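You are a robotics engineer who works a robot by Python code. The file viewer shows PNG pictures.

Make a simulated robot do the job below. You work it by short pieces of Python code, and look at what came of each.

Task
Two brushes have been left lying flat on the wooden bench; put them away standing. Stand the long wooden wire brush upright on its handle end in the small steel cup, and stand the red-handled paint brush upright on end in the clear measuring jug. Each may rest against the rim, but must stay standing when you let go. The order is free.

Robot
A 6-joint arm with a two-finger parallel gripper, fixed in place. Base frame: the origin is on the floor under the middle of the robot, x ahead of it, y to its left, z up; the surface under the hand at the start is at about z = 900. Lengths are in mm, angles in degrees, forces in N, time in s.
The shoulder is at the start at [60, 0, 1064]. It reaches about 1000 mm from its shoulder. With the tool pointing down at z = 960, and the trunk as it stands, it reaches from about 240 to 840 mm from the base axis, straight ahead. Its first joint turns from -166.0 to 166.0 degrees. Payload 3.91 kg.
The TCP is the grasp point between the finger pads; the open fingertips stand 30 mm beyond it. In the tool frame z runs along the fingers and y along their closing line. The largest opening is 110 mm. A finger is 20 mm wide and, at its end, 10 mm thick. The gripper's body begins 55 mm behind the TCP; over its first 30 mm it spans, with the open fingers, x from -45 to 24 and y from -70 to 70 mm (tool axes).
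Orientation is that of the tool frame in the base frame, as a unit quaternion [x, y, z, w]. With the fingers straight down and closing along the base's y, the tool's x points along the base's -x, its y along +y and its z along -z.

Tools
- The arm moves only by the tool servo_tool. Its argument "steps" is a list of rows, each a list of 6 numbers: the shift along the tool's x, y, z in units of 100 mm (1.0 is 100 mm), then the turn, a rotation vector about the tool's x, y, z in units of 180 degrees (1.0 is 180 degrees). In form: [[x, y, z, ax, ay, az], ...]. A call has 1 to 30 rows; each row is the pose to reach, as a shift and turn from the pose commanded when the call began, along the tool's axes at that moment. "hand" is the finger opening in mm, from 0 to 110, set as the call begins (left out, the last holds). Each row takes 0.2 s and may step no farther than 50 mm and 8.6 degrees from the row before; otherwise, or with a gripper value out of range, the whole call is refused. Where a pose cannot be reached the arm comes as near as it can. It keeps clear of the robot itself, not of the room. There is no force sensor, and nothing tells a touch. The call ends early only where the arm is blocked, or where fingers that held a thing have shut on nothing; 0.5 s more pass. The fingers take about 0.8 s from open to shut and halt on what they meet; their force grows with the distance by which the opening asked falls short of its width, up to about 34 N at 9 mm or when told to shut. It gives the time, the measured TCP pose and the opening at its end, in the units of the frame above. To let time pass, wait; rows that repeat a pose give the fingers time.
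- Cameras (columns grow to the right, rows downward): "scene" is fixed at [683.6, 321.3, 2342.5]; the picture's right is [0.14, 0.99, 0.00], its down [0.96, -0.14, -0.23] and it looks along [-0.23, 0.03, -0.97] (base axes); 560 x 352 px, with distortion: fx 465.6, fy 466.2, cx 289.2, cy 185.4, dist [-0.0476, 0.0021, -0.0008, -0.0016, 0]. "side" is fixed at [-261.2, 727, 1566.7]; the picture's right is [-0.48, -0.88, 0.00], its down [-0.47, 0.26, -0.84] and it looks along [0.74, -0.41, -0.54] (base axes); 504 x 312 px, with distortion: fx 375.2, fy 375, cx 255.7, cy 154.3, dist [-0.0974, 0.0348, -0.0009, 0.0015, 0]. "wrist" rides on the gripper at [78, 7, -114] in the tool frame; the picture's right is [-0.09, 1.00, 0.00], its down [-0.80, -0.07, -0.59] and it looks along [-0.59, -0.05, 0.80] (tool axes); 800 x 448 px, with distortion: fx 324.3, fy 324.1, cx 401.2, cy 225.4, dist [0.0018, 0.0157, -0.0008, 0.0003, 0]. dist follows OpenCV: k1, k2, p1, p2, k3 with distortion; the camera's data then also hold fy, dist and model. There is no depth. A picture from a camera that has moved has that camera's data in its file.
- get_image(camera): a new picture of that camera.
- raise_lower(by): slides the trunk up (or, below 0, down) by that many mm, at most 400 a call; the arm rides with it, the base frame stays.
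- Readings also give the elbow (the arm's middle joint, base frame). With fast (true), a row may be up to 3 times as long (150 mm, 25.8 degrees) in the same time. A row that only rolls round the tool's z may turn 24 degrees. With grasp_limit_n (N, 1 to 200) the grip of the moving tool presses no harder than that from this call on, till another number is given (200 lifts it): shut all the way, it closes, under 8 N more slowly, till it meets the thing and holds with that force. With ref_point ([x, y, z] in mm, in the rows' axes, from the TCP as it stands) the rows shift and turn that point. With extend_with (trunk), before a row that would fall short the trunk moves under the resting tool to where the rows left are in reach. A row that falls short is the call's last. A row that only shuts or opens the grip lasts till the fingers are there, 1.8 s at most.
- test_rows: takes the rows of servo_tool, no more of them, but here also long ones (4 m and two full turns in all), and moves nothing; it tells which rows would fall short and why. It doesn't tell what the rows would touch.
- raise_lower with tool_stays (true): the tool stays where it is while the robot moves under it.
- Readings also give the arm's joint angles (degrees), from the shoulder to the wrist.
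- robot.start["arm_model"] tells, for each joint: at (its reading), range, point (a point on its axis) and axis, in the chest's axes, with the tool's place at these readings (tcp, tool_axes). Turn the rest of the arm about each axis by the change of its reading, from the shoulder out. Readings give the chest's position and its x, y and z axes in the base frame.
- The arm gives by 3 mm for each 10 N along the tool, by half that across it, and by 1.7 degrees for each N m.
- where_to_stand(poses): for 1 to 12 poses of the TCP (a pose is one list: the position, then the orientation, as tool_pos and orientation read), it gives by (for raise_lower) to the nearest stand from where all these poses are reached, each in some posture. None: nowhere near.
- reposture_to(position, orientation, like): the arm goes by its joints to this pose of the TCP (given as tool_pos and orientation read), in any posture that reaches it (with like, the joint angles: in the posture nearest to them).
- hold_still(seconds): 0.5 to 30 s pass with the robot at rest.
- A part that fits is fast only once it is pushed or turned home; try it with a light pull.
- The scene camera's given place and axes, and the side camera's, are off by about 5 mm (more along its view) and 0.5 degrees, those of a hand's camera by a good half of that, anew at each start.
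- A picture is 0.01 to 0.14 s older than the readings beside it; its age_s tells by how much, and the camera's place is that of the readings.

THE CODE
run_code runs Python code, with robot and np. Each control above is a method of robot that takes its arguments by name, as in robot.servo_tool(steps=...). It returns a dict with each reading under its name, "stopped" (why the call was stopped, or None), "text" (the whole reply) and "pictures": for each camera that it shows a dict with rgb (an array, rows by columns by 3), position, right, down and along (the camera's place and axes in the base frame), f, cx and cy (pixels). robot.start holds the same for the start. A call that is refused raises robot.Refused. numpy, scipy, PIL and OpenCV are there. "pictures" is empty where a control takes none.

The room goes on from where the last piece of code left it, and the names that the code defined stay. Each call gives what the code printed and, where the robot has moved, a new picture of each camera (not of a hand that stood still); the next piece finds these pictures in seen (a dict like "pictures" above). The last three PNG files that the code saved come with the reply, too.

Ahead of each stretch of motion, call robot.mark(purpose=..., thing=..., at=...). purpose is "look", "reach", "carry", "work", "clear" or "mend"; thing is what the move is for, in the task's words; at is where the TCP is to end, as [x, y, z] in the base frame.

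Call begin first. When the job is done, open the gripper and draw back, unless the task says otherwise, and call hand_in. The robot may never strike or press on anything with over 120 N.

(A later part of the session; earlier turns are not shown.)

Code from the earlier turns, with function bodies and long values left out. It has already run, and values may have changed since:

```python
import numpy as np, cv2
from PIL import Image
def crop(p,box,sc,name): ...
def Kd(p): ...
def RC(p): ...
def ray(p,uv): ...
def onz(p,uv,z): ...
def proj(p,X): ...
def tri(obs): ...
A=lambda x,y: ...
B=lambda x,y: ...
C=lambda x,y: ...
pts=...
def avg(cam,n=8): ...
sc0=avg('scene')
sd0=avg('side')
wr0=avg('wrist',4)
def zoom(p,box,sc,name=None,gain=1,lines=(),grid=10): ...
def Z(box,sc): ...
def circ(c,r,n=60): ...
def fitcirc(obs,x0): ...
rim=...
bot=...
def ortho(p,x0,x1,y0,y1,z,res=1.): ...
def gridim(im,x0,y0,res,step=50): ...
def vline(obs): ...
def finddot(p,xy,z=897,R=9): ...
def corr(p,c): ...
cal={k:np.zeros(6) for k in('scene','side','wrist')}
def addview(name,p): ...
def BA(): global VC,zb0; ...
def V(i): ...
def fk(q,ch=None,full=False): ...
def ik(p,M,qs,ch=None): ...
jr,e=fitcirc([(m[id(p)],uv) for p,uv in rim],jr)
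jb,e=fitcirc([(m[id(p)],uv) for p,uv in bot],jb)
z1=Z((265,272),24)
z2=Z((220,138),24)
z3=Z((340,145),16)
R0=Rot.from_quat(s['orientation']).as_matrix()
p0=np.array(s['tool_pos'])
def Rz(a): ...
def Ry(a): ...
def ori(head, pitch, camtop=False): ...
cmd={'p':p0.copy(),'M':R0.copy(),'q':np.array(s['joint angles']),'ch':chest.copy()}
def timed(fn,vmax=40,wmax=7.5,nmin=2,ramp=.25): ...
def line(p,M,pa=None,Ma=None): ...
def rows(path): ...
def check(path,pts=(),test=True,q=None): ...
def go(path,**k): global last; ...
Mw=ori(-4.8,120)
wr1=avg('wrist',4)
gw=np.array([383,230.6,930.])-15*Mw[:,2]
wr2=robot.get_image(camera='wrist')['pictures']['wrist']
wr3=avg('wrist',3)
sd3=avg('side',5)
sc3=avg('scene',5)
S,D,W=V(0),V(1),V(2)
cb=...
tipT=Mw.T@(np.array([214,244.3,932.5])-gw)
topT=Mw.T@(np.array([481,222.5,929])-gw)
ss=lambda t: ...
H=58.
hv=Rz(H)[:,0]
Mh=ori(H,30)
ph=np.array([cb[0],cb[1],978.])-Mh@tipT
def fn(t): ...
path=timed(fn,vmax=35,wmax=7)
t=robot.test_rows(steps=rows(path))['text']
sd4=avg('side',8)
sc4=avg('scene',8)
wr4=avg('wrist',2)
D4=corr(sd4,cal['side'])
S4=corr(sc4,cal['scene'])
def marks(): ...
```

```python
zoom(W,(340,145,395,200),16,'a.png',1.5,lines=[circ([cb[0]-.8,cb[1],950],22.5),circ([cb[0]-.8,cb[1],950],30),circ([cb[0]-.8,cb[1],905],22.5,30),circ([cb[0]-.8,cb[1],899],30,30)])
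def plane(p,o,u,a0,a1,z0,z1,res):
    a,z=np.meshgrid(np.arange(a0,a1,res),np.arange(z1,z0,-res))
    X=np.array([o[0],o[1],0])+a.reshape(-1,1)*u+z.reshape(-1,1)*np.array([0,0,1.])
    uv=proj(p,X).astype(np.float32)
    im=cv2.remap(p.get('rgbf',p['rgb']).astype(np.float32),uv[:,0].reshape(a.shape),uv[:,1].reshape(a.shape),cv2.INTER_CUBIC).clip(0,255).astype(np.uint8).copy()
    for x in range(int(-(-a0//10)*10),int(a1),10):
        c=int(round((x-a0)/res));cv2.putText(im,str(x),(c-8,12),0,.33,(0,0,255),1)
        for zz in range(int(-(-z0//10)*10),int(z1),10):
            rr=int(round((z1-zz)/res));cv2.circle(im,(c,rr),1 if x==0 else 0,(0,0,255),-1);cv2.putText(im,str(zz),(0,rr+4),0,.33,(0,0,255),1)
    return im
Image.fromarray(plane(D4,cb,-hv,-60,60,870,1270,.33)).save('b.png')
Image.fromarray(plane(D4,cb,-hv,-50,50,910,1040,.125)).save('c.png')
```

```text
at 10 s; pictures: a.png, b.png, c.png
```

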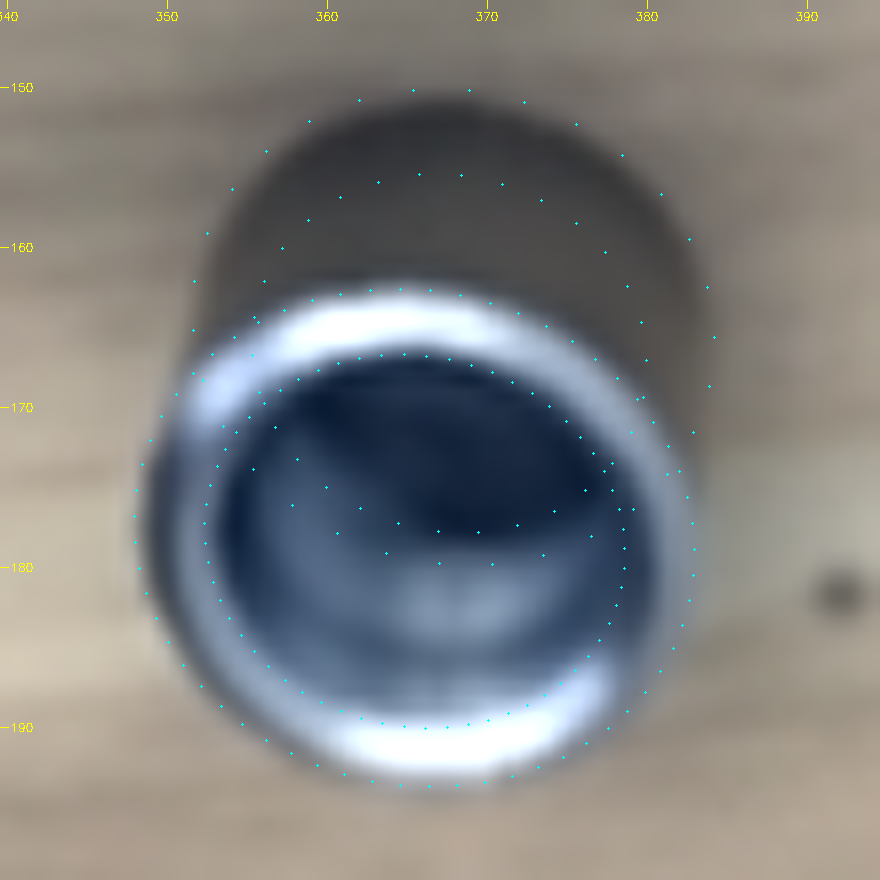

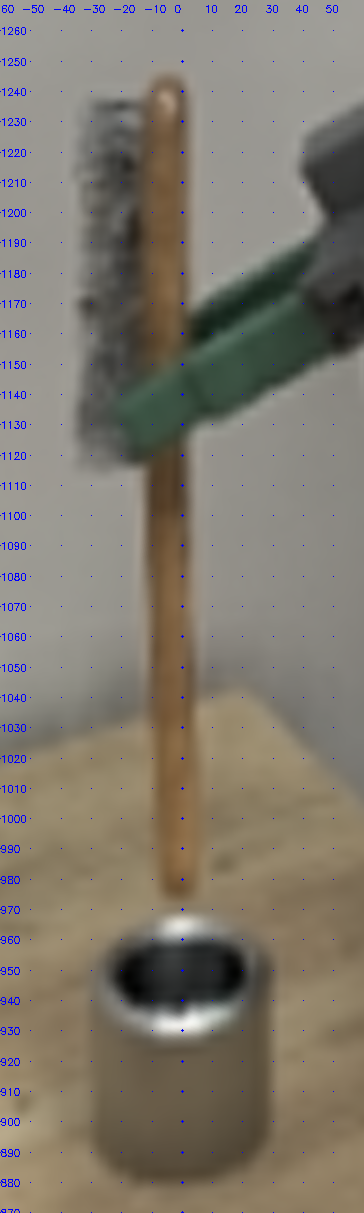

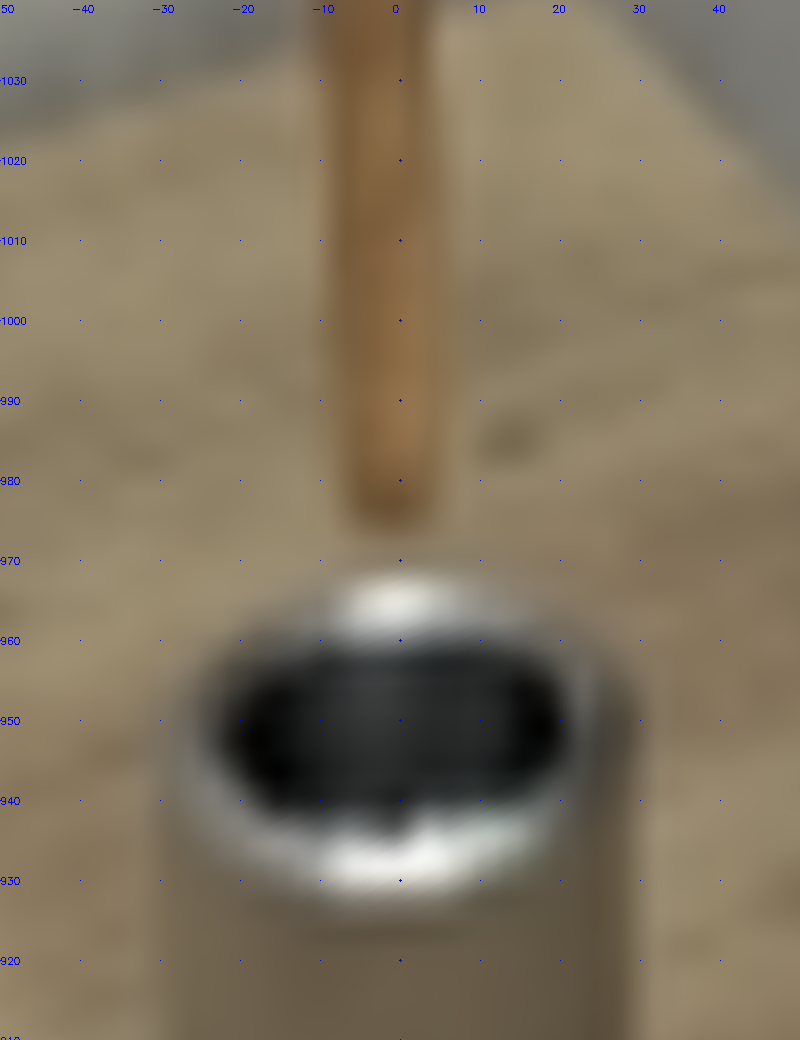

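```python
lv=Rz(H)[:,1]
Mp=ori(H,31.3)
def tipat(off,z,M): return np.array([cb[0],cb[1],z+2.5])+off*hv-1.8*lv-M@tipT
pa=cmd['p'].copy();pe=tipat(10.5,910.5,Mp);ln=line(pe,Mp)
def fn(t):
    p,M=ln(ss(t*1.05));p[2]=pa[2]+(pe[2]-pa[2])*t;return p,M
r=go(timed(fn,vmax=14))
def look(n=8):
    return corr(avg('side',n),cal['side']),corr(avg('scene',n),cal['scene']),corr(avg('wrist',3),cal['wrist'])
D5,S5,W5=look()
Image.fromarray(np.hstack([plane(D5,cb,-hv,-50,50,880,1010,.125),plane(D5,cb,-hv,-70,50,880,1192,.3)[:1040]])).save('a.png')
zoom(S5,(250,260,305,310),16,'b.png',lines=[marks(),circ([cb[0],cb[1],950],30)])
def shift(a,b,box):
    g=lambda p:p.get('rgbf',p['rgb']).astype(np.float32).mean(2)[box[1]:box[3],box[0]:box[2]].copy()
    w=np.eye(2,3,dtype=np.float32);c,w=cv2.findTransformECC(g(a),g(b),w,cv2.MOTION_TRANSLATION,(3,100,1e-6),None,1);return round(c,3),np.round(w[:,2],2).tolist()
print(shift(wr4,W5,(375,100,435,255)))
```

```text
clock: 11.9
tool_pos: [656.1, 296.4, 1089.8]
orientation: [-0.423, 0.762, 0.24, 0.428]
finger_gap: 29.0
joint angles: [-19.1, 38.5, 0.0, 73.3, 66.7, 35.9, -84.5]
elbow: [271.8, 75.9, 1430.6]
joints allow a turn about the tool's z of: [250.0, -80.0]
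trunk travel left (down, up): [-479.0, 61.0]
chest position: [0.3, 0.8, 1065.0]
chest axes: [[1.0, 0.0, -0.0014], [0.0, 1.0, -0.0007], [0.0014, 0.0007, 1.0]]
stopped None err [-1.4  0.4 -0.4] [0.2 0.1 0.2]
(0.977, [0.14000000059604645, 0.7099999785423279])
at 12 s; pictures: scene, wrist, side, a.png, b.png
```

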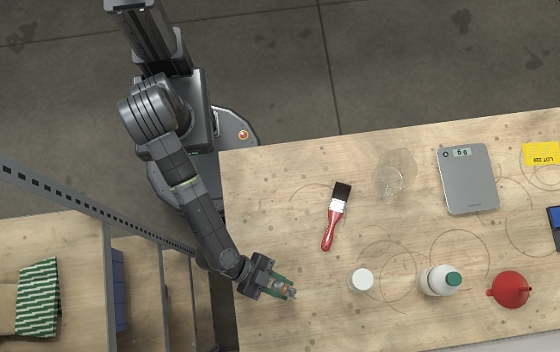

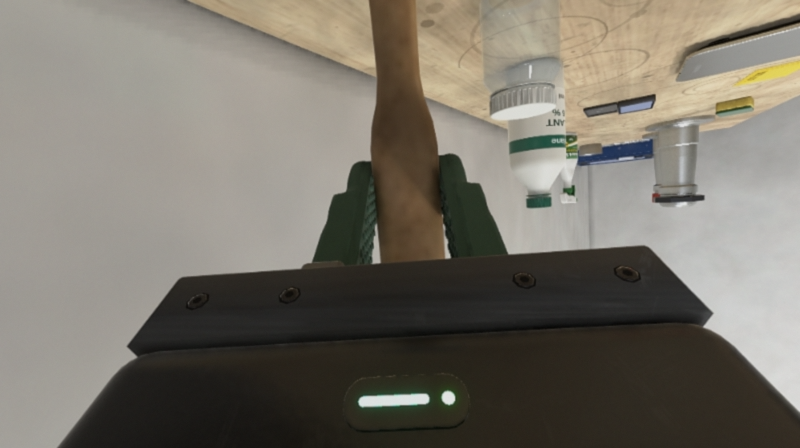

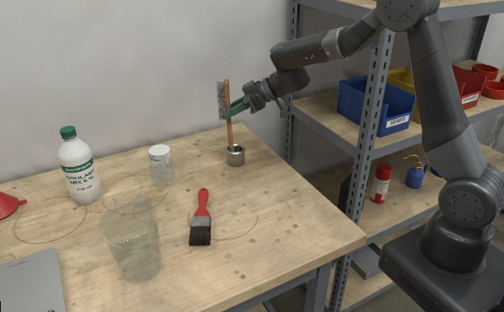

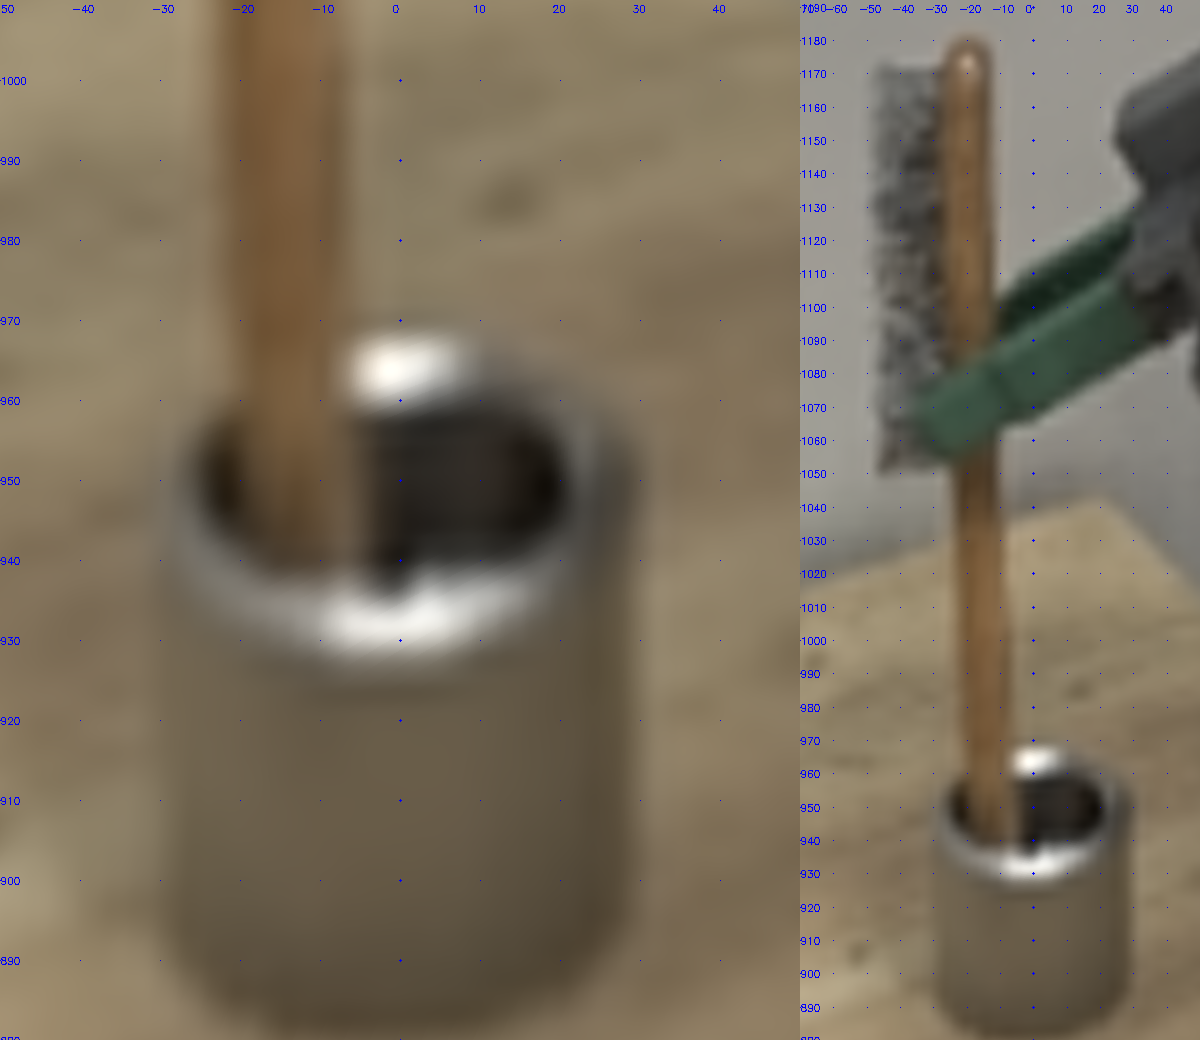

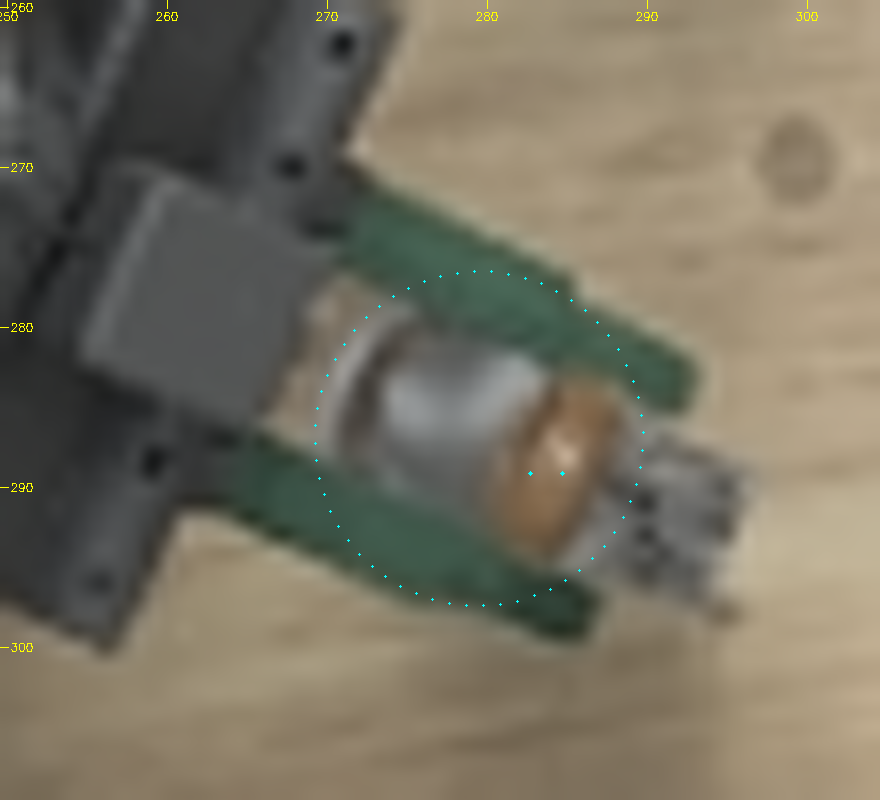

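```python
r=go([(tipat(12,909.5,Mp),Mp),(tipat(12.8,908,Mp),Mp),(tipat(12.9,906,Mp),Mp)])
D6,S6,W6=look()
Image.fromarray(np.hstack([plane(D6,cb,-hv,-50,50,880,1010,.125),plane(D6,cb,-hv,-70,50,880,1192,.3)[:1040]])).save('a.png')
def edges(p):
    g=p['rgbf'].mean(2);out=[]
    for v in (5,30,60,90,105,115,125,135,150):
        row=g[v-2:v+3].mean(0);d=np.diff(row);e=[]
        for a,b,sg in((360,390,-1),(408,445,1)):
            dd=sg*d[a:b];i=dd.argmax();w=np.clip(dd[i-2:i+3],0,None);e.append(a+i+.5+(w*np.arange(-2,3)).sum()/w.sum())
        out.append([np.mean(e),e[1]-e[0]])
    return np.array(out).T
for p in (wr4,W5,W6):print(edges(p))
print(shift(W5,W6,(375,100,435,255)),shift(D5,D6,(222,156,248,170)),shift(D5,D6,(240,82,275,112)),shift(D5,D6,(212,75,236,100)))
Image.fromarray(np.hstack([zoom(p,(340,0,480,270),4,grid=20) for p in (W5,W6)])).save('b.png')
```

```text
clock: 12.9
tool_pos: [656.9, 298.0, 1084.2]
orientation: [-0.422, 0.762, 0.239, 0.429]
finger_gap: 29.0
joint angles: [-19.2, 39.1, 0.0, 73.0, 67.0, 35.7, -84.9]
elbow: [277.6, 74.3, 1428.5]
joints allow a turn about the tool's z of: [250.0, -80.0]
trunk travel left (down, up): [-479.0, 61.0]
chest position: [0.2, 0.6, 1065.0]
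chest axes: [[1.0, -0.0001, -0.0014], [0.0001, 1.0, -0.0006], [0.0014, 0.0006, 1.0]]
stopped None err [-1.9 -0.1 -1.5] [0.2 0.  0. ]
[[392.2 394.3 396.5 399.3 400.9 401.7 402.3 403.  403.8]
 [ 46.5  44.6  43.2  46.3  51.2  57.   61.7  64.5  67.3]]
[[392.2 394.1 396.6 399.3 400.9 401.8 402.3 403.  403.8]
 [ 46.4  44.7  43.3  46.2  51.3  57.   61.7  64.5  67.3]]
[[392.2 394.1 396.6 399.3 401.  401.7 402.3 403.  403.8]
 [ 46.3  44.6  43.3  46.2  51.5  57.   61.7  64.5  67.3]]
(0.982, [0.07000000029802322, 0.4300000071525574]) (0.995, [-0.07999999821186066, -0.009999999776482582]) (0.944, [-0.7099999785423279, 1.4199999570846558]) (0.926, [-0.5299999713897705, 1.3799999952316284])
at 13 s; pictures: scene, wrist, side, a.png, b.png
```

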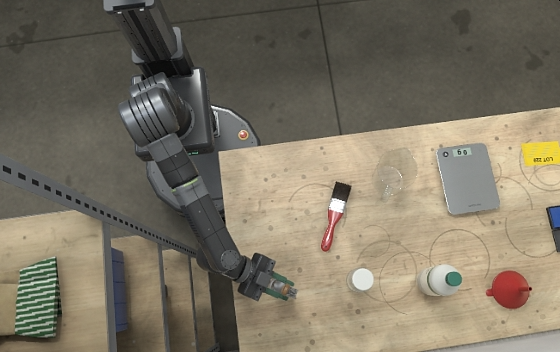

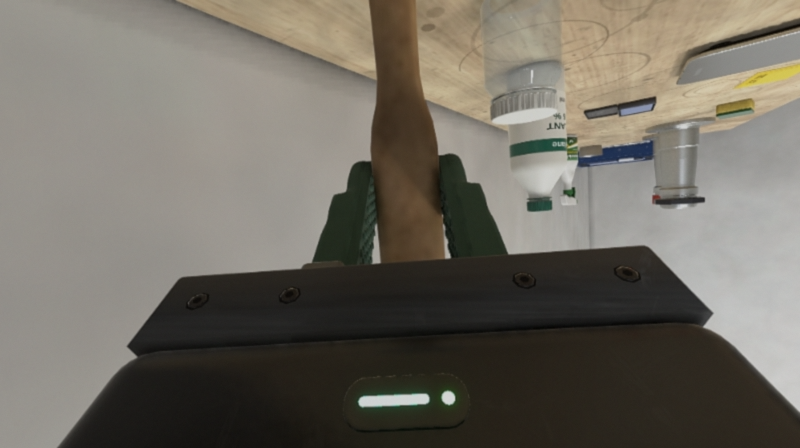

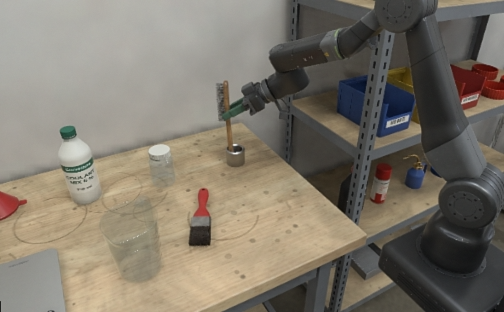

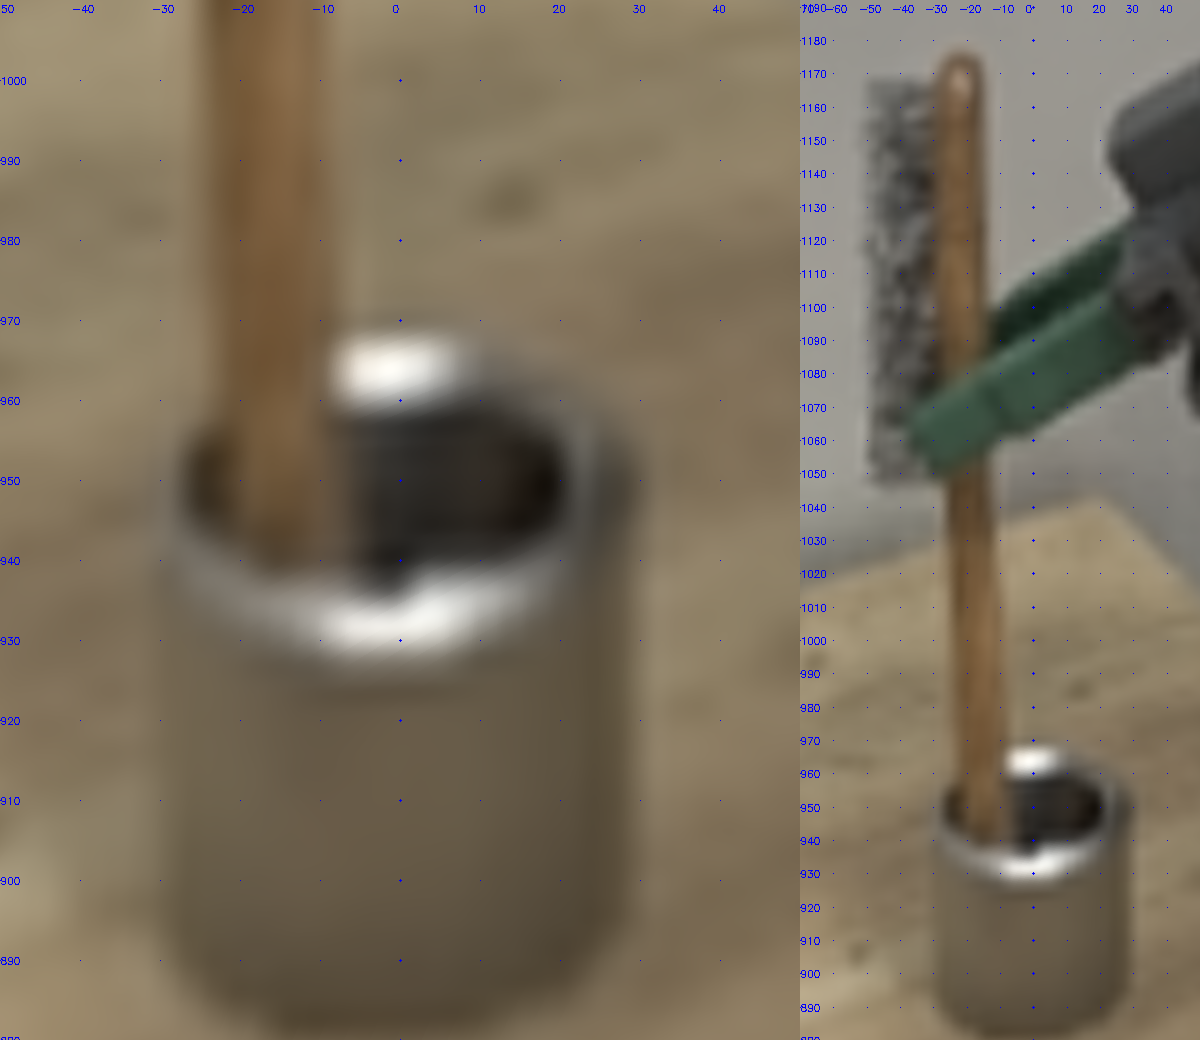

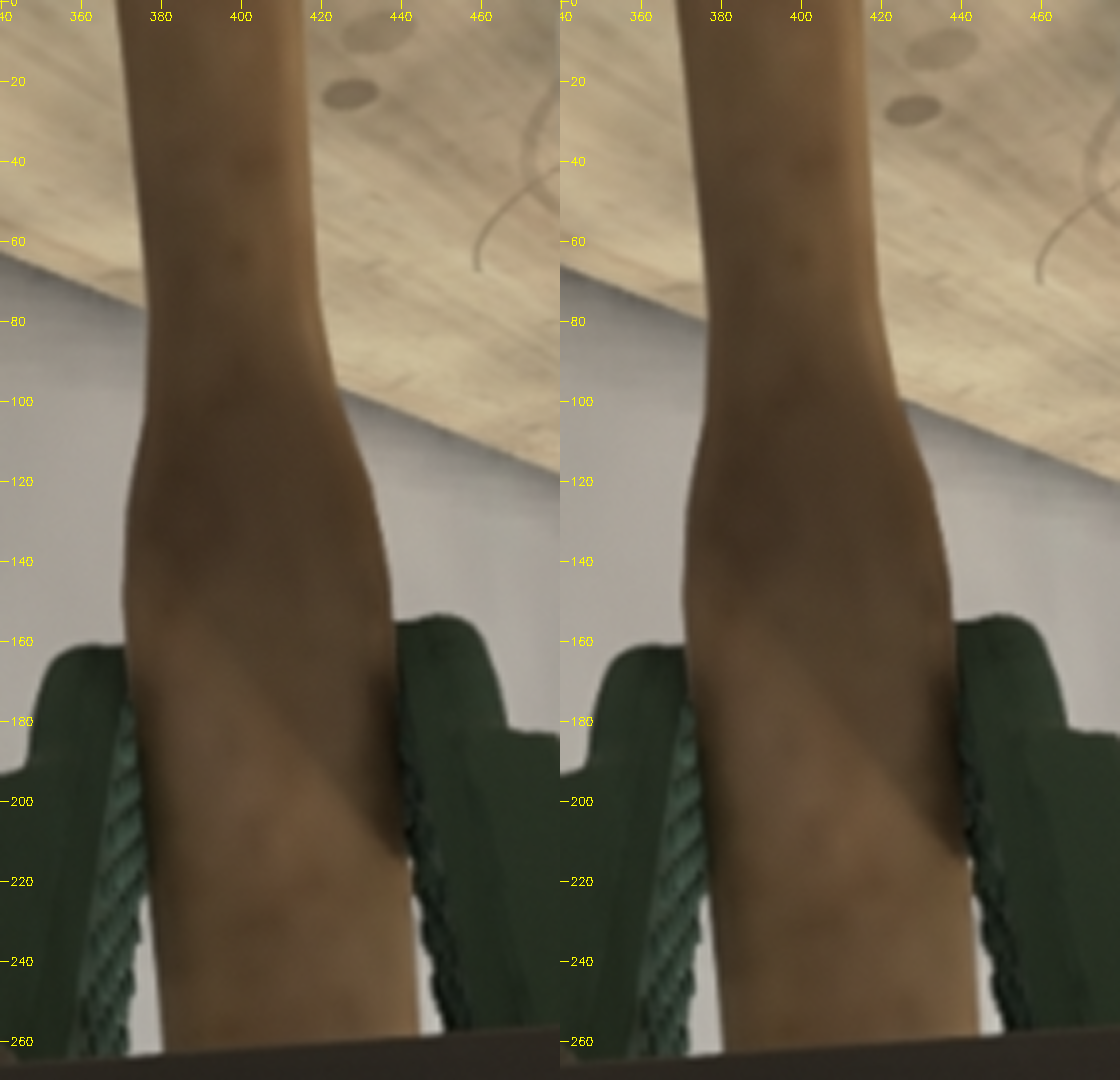

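```python
r=go([(tipat(13.6,905,Mp),Mp),(tipat(13.7,903,Mp),Mp)])
D7,S7,W7=look()
Image.fromarray(np.hstack([plane(D7,cb,-hv,-50,50,880,1010,.125),plane(D7,cb,-hv,-70,50,880,1192,.3)[:1040]])).save('a.png')
print(edges(W7))
print(shift(D6,D7,(222,156,248,170)),shift(D6,D7,(240,82,275,112)),shift(D6,D7,(212,75,236,100)))
print('expected',np.round(np.diff(proj(D7,[tipat(12.9,906,Mp),tipat(13.7,903,Mp)]),axis=0),2).tolist(),np.round(np.diff(proj(D7,[tipat(10.5,910.5,Mp),tipat(12.9,906,Mp)]),axis=0),2).tolist())
for box in[(480,55,570,130),(640,110,720,215)]:print(shift(W5,W6,box),shift(W6,W7,box))
```

```text
clock: 13.7
tool_pos: [657.6, 298.8, 1082.8]
orientation: [-0.423, 0.763, 0.238, 0.427]
finger_gap: 29.0
joint angles: [-19.3, 39.4, 0.0, 72.9, 66.9, 35.6, -84.8]
elbow: [283.2, 79.2, 1425.4]
joints allow a turn about the tool's z of: [250.0, -80.0]
trunk travel left (down, up): [-479.0, 61.0]
chest position: [0.2, 0.6, 1065.0]
chest axes: [[1.0, 0.0, -0.0013], [0.0, 1.0, -0.0006], [0.0013, 0.0006, 1.0]]
stopped None err [-1.6  0.1  0.1] [-0.1  0.2  0.1]
[[392.2 394.1 396.6 399.3 401.2 401.7 402.3 403.1 403.8]
 [ 46.4  44.6  43.3  46.2  51.8  57.   61.8  64.6  67.3]]
(0.99, [-0.05999999865889549, -0.019999999552965164]) (0.957, [-0.36000001430511475, 0.7099999785423279]) (0.835, [-0.3499999940395355, 1.5199999809265137])
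expected [[-0.24, 0.91]] [[-0.76, 1.36]]
(0.923, [1.2799999713897705, 4.329999923706055]) (0.985, [0.6399999856948853, 2.6700000762939453])
(0.979, [0.2800000011920929, 1.9500000476837158]) (0.966, [0.5099999904632568, 1.4299999475479126])
at 14 s; pictures: scene, wrist, side, a.png
```

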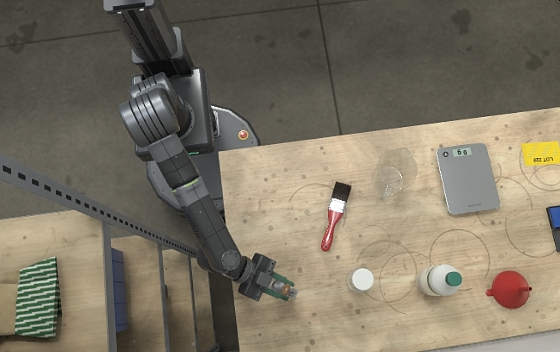

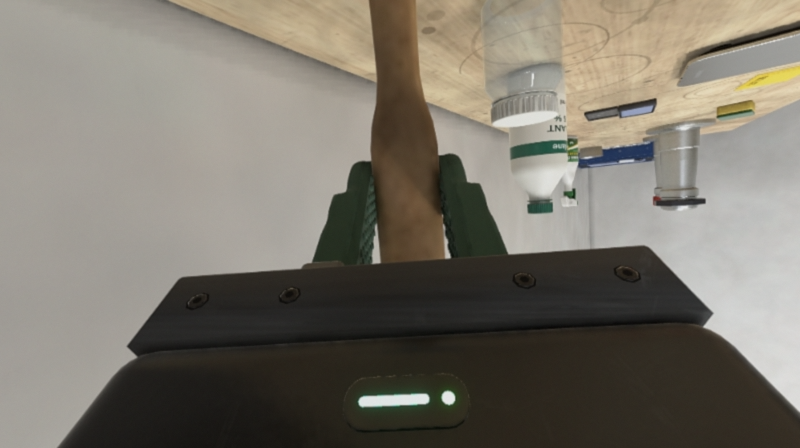

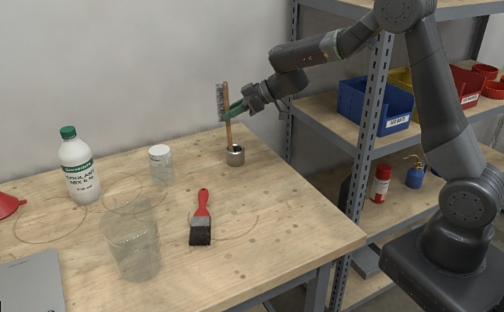

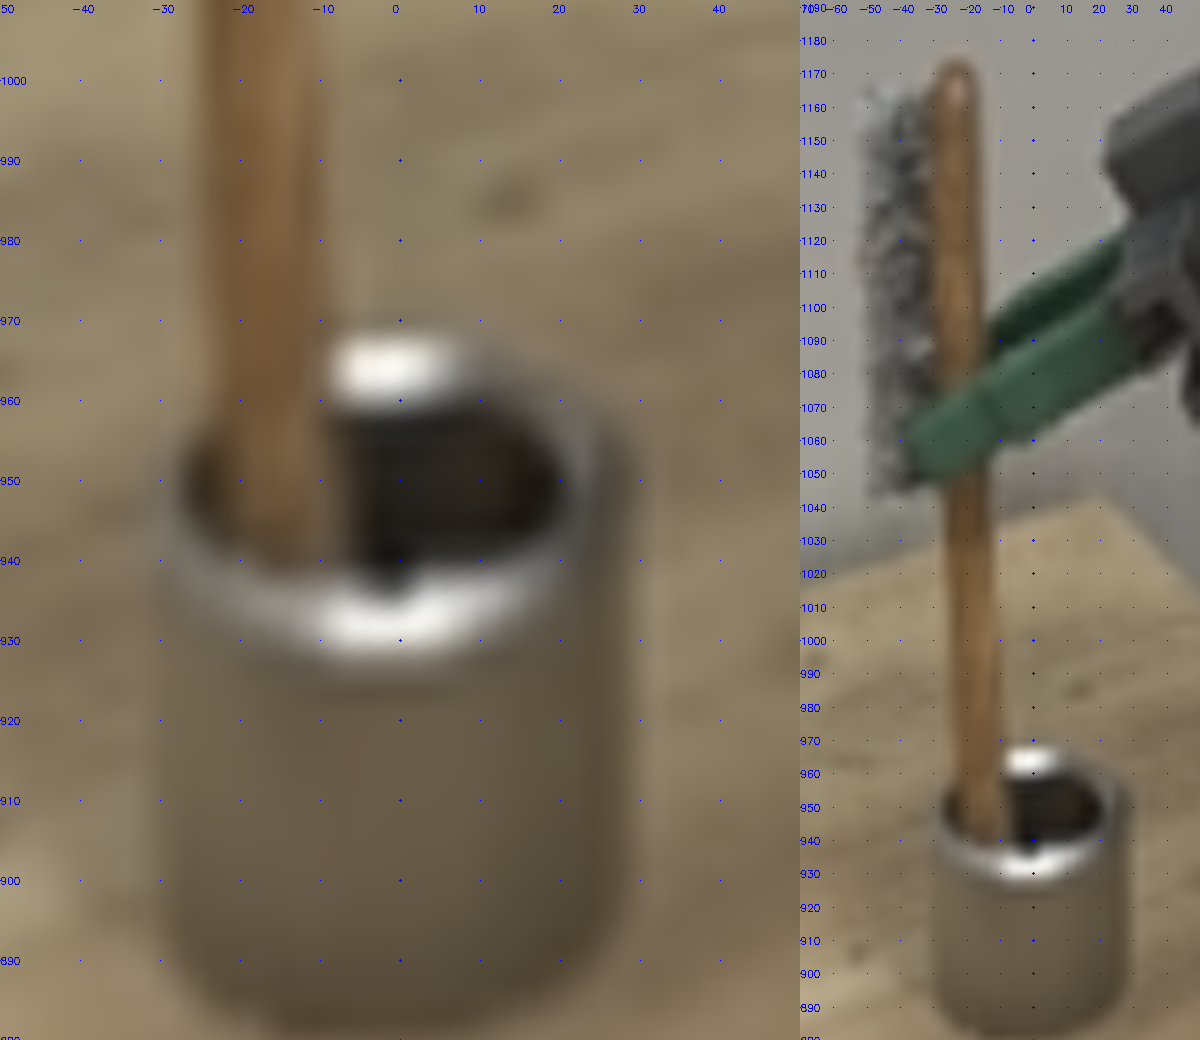

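```python
def topz(p):
    # wood = red minus blue; find its top edge and centre line in the upright plane
    res=.25;a,z=np.meshgrid(np.arange(-130,60,res),np.arange(1270,955,-res))
    X=np.array([cb[0],cb[1],0])+a.reshape(-1,1)*(-hv)+z.reshape(-1,1)*np.array([0,0,1.]);uv=proj(p,X).astype(np.float32)
    im=cv2.remap(p['rgbf'].astype(np.float32),uv[:,0].reshape(a.shape),uv[:,1].reshape(a.shape),cv2.INTER_LINEAR)
    w=(im[...,0]-im[...,2])/im.mean(2);w=np.clip(w-np.median(w[:50])-.06,0,None)
    prof=w.sum(1);i=np.argmax(prof>0.5*np.median(prof[(z[:,0]<1150)&(z[:,0]>1130)|(z[:,0]<1165)&(z[:,0]>1160)].max()))
    sl=slice(i+40,i+120)
    return round(z[i,0],2),round(float((w[sl]*a[sl]).sum()/w[sl].sum()),2)
print([topz(p) for p in (D5,D6,D7)])
print([shift(D4,p,(222,156,248,170)) for p in (D,D5,D6,D7)])
print([shift(S5,p,(267,279,275,287)) for p in (S6,S7)])
Image.fromarray(np.hstack([zoom(p,(262,270,302,305),12,lines=[circ([cb[0],cb[1],950],30)]) for p in (S,S5,S7)])).save('a.png')
```

```text
[(np.float64(1170.25), -21.49), (np.float64(1166.25), -23.45), (np.float64(1163.25), -24.15)]
[(0.829, [-0.3400000035762787, 0.18000000715255737]), (0.977, [0.11999999731779099, -0.05999999865889549]), (0.996, [-0.0, -0.029999999329447746]), (0.985, [-0.05999999865889549, -0.05000000074505806])]
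[(0.788, [0.25999999046325684, 0.17000000178813934]), (0.796, [0.23000000417232513, 0.5600000023841858])]
at 14 s; pictures: a.png
```

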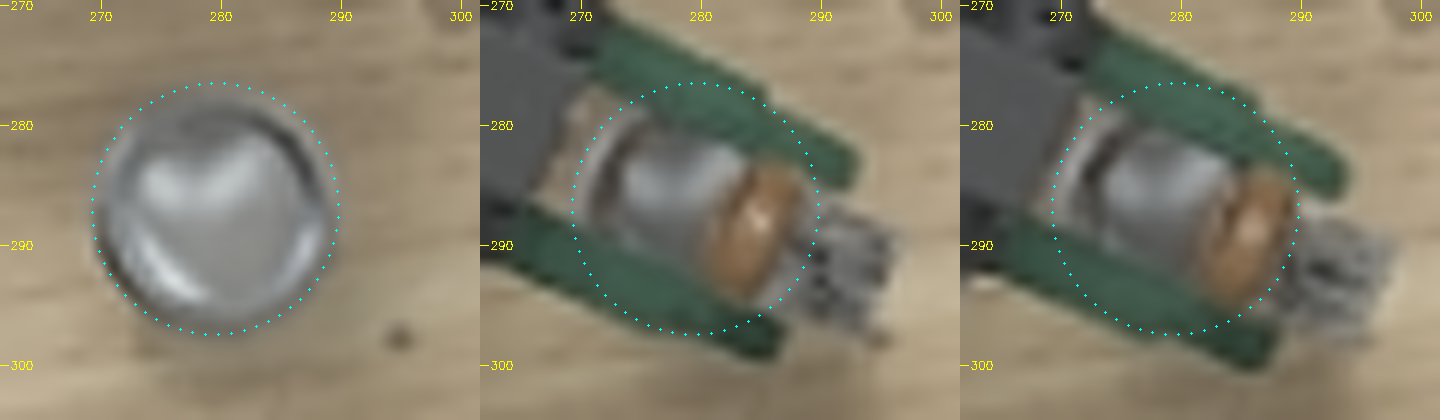

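```python
r=go([(tipat(13.7,901,Mp),Mp)])
D8,S8,W8=look()
print(topz(D8),edges(W8),shift(D7,D8,(240,82,275,112)))
for box in[(480,55,570,130),(640,110,720,215)]:print(shift(W7,W8,box))
```

```text
clock: 14.3
tool_pos: [659.0, 299.0, 1080.6]
orientation: [-0.422, 0.763, 0.24, 0.428]
finger_gap: 29.1
joint angles: [-19.2, 39.6, 0.0, 72.9, 67.4, 35.7, -85.3]
elbow: [281.0, 78.5, 1429.3]
joints allow a turn about the tool's z of: [250.0, -80.0]
trunk travel left (down, up): [-479.0, 61.0]
chest position: [-0.0, 0.6, 1065.1]
chest axes: [[1.0, 0.0, -0.0011], [0.0, 1.0, -0.0005], [0.0011, 0.0005, 1.0]]
stopped None err [-0.2  0.3 -0.1] [0.2 0.2 0.1]
(np.float64(1161.75), -24.41) [[392.1 394.  396.5 399.2 401.  401.6 402.2 403.  403.6]
 [ 46.5  44.6  43.4  46.1  51.8  57.1  61.8  64.5  67.4]] (0.973, [0.10999999940395355, 0.3199999928474426])
(0.98, [0.6299999952316284, 0.1599999964237213])
(0.985, [0.20999999344348907, -1.149999976158142])
at 14 s; pictures: scene, wrist, side
```

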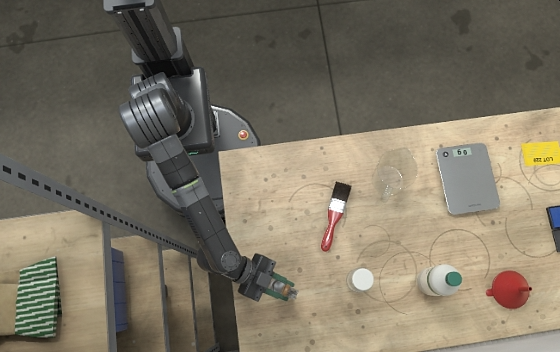

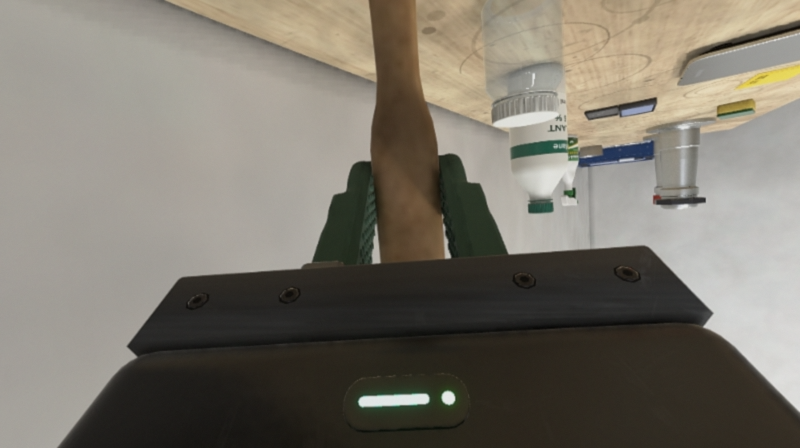

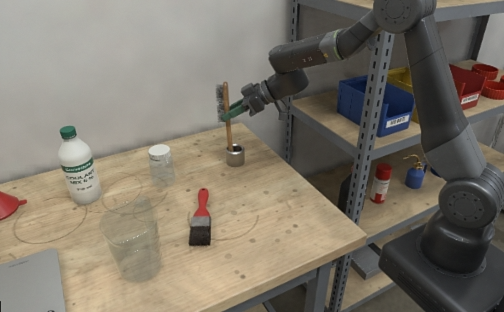

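```python
robot.mark(purpose='clear',thing='long wooden wire brush',at=[float(x) for x in cmd['p']-45*Mp[:,2]])
r=go([(cmd['p'].copy(),Mp)],hand=40)
D9,S9,W9=look()
print(topz(D9))
Image.fromarray(plane(D9,cb,-hv,-160,80,870,1200,.33)).save('a.png')
zoom(S9,(250,260,325,320),12,'b.png',lines=[circ([cb[0],cb[1],950],30)])
```

```text
clock: 15.1
tool_pos: [658.3, 299.6, 1080.6]
orientation: [-0.422, 0.763, 0.239, 0.428]
finger_gap: 40.3
joint angles: [-19.2, 39.6, 0.0, 73.0, 67.4, 35.6, -85.4]
elbow: [280.5, 78.3, 1425.8]
joints allow a turn about the tool's z of: [250.0, -80.0]
trunk travel left (down, up): [-479.0, 61.0]
chest position: [0.2, 0.7, 1065.0]
chest axes: [[1.0, 0.0, -0.0013], [0.0, 1.0, -0.0007], [0.0013, 0.0007, 1.0]]
stopped None err [-0.9  0.9 -0.1] [0.1 0.2 0. ]
(np.float64(1161.5), -26.02)
at 15 s; pictures: scene, wrist, side, a.png, b.png
```

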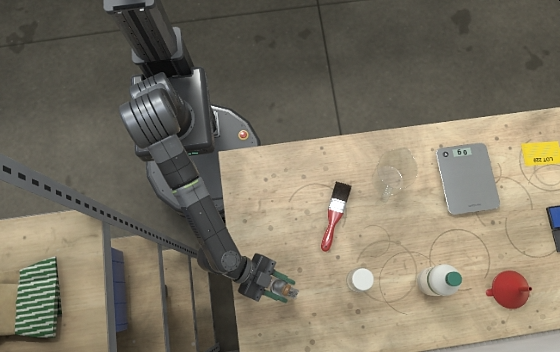

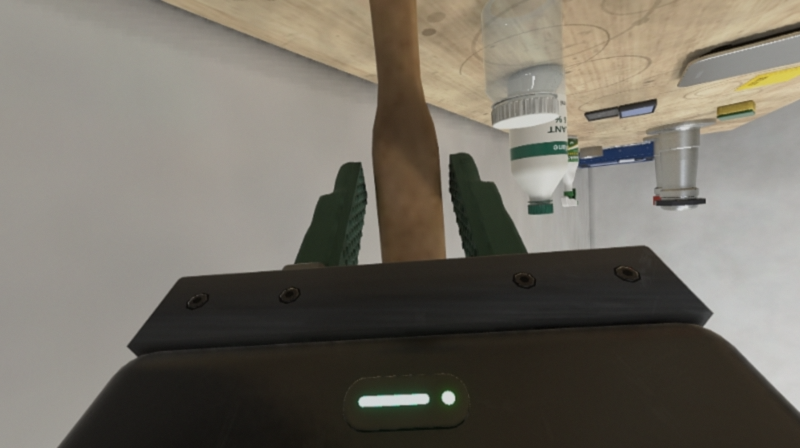

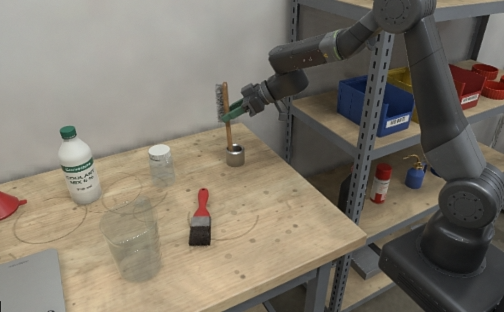

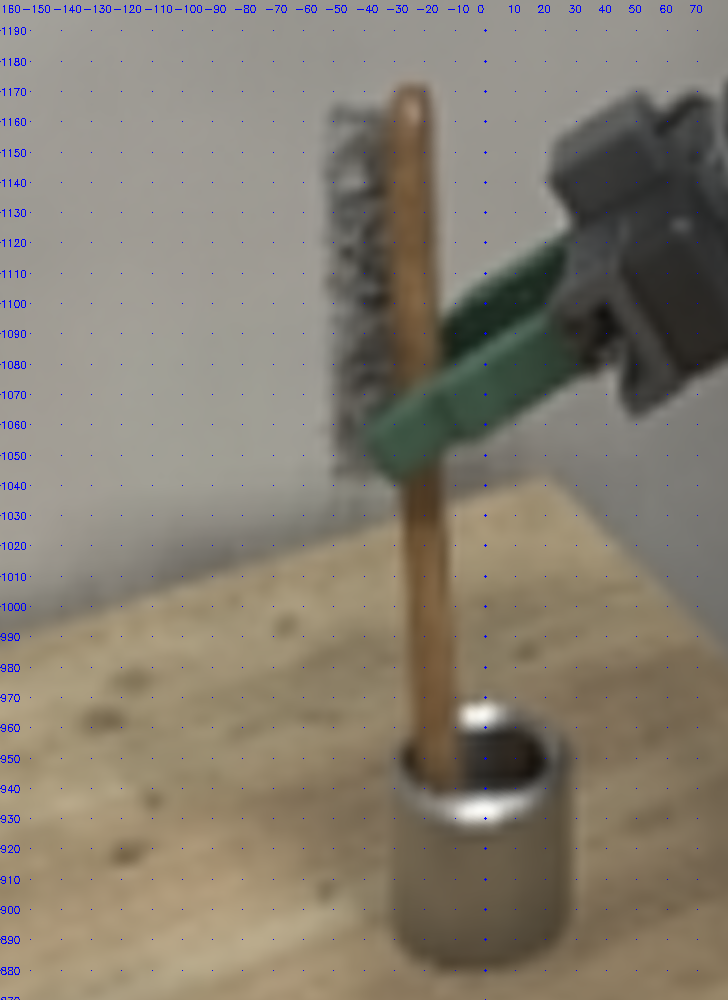

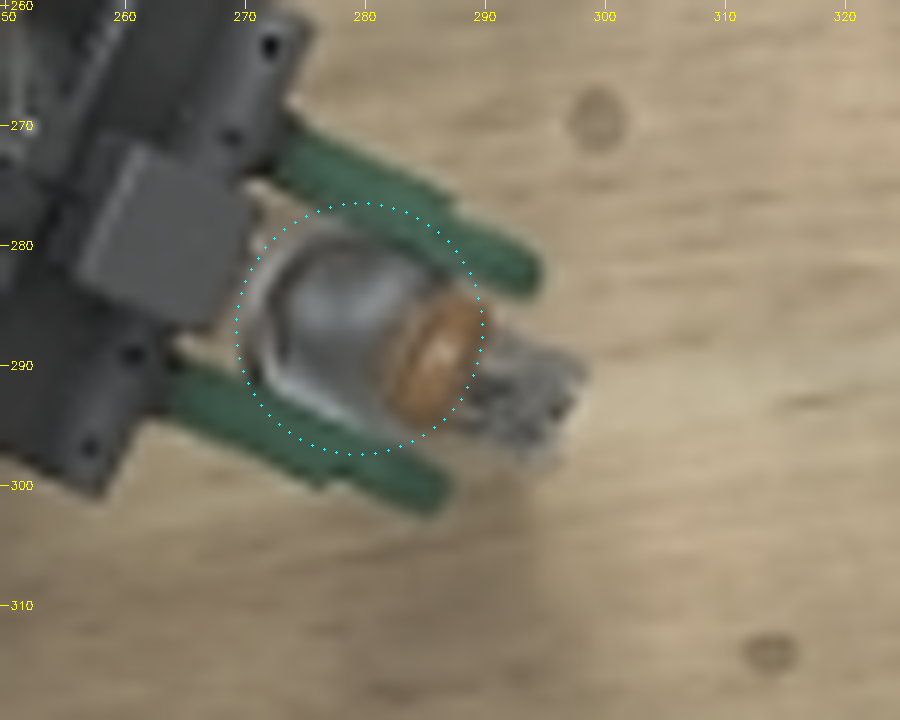

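```python
S3=V(5);W1=V(3)
Image.fromarray(np.hstack([gridim(ortho(p,340,580,420,570,908,.3),340,420,.3,20) for p in (S3,W1,W)])).save('a.png')
zoom(W1,(660,80,800,330),4,'b.png',grid=20)
m={id(sc0):S,id(sd0):D}
jr,e=fitcirc([(m[id(p)],uv) for p,uv in rim],jr);print(jr)
jb,e=fitcirc([(m[id(p)],uv) for p,uv in bot],jb);print(jb)
for k in ['pb hole','pb fer L','pb fer R']:
    print(k,*tri([(p,uv) for p,uv in zip((S,D,W),pts[k]) if uv is not None]))
```

```text
[ 370.6  677.3 1043.2   59.5]
[372.6 676.5 899.3  48.9]
pb hole [552.7 447.3 913. ] [1.1, 0.6, 0.6]
pb fer L [439.  474.1 911.9] [0.5, 0.3, 0.5]
pb fer R [457.2 515.7 915.6] [1.5, 1.9, 0.5]
at 15 s; pictures: a.png, b.png
```

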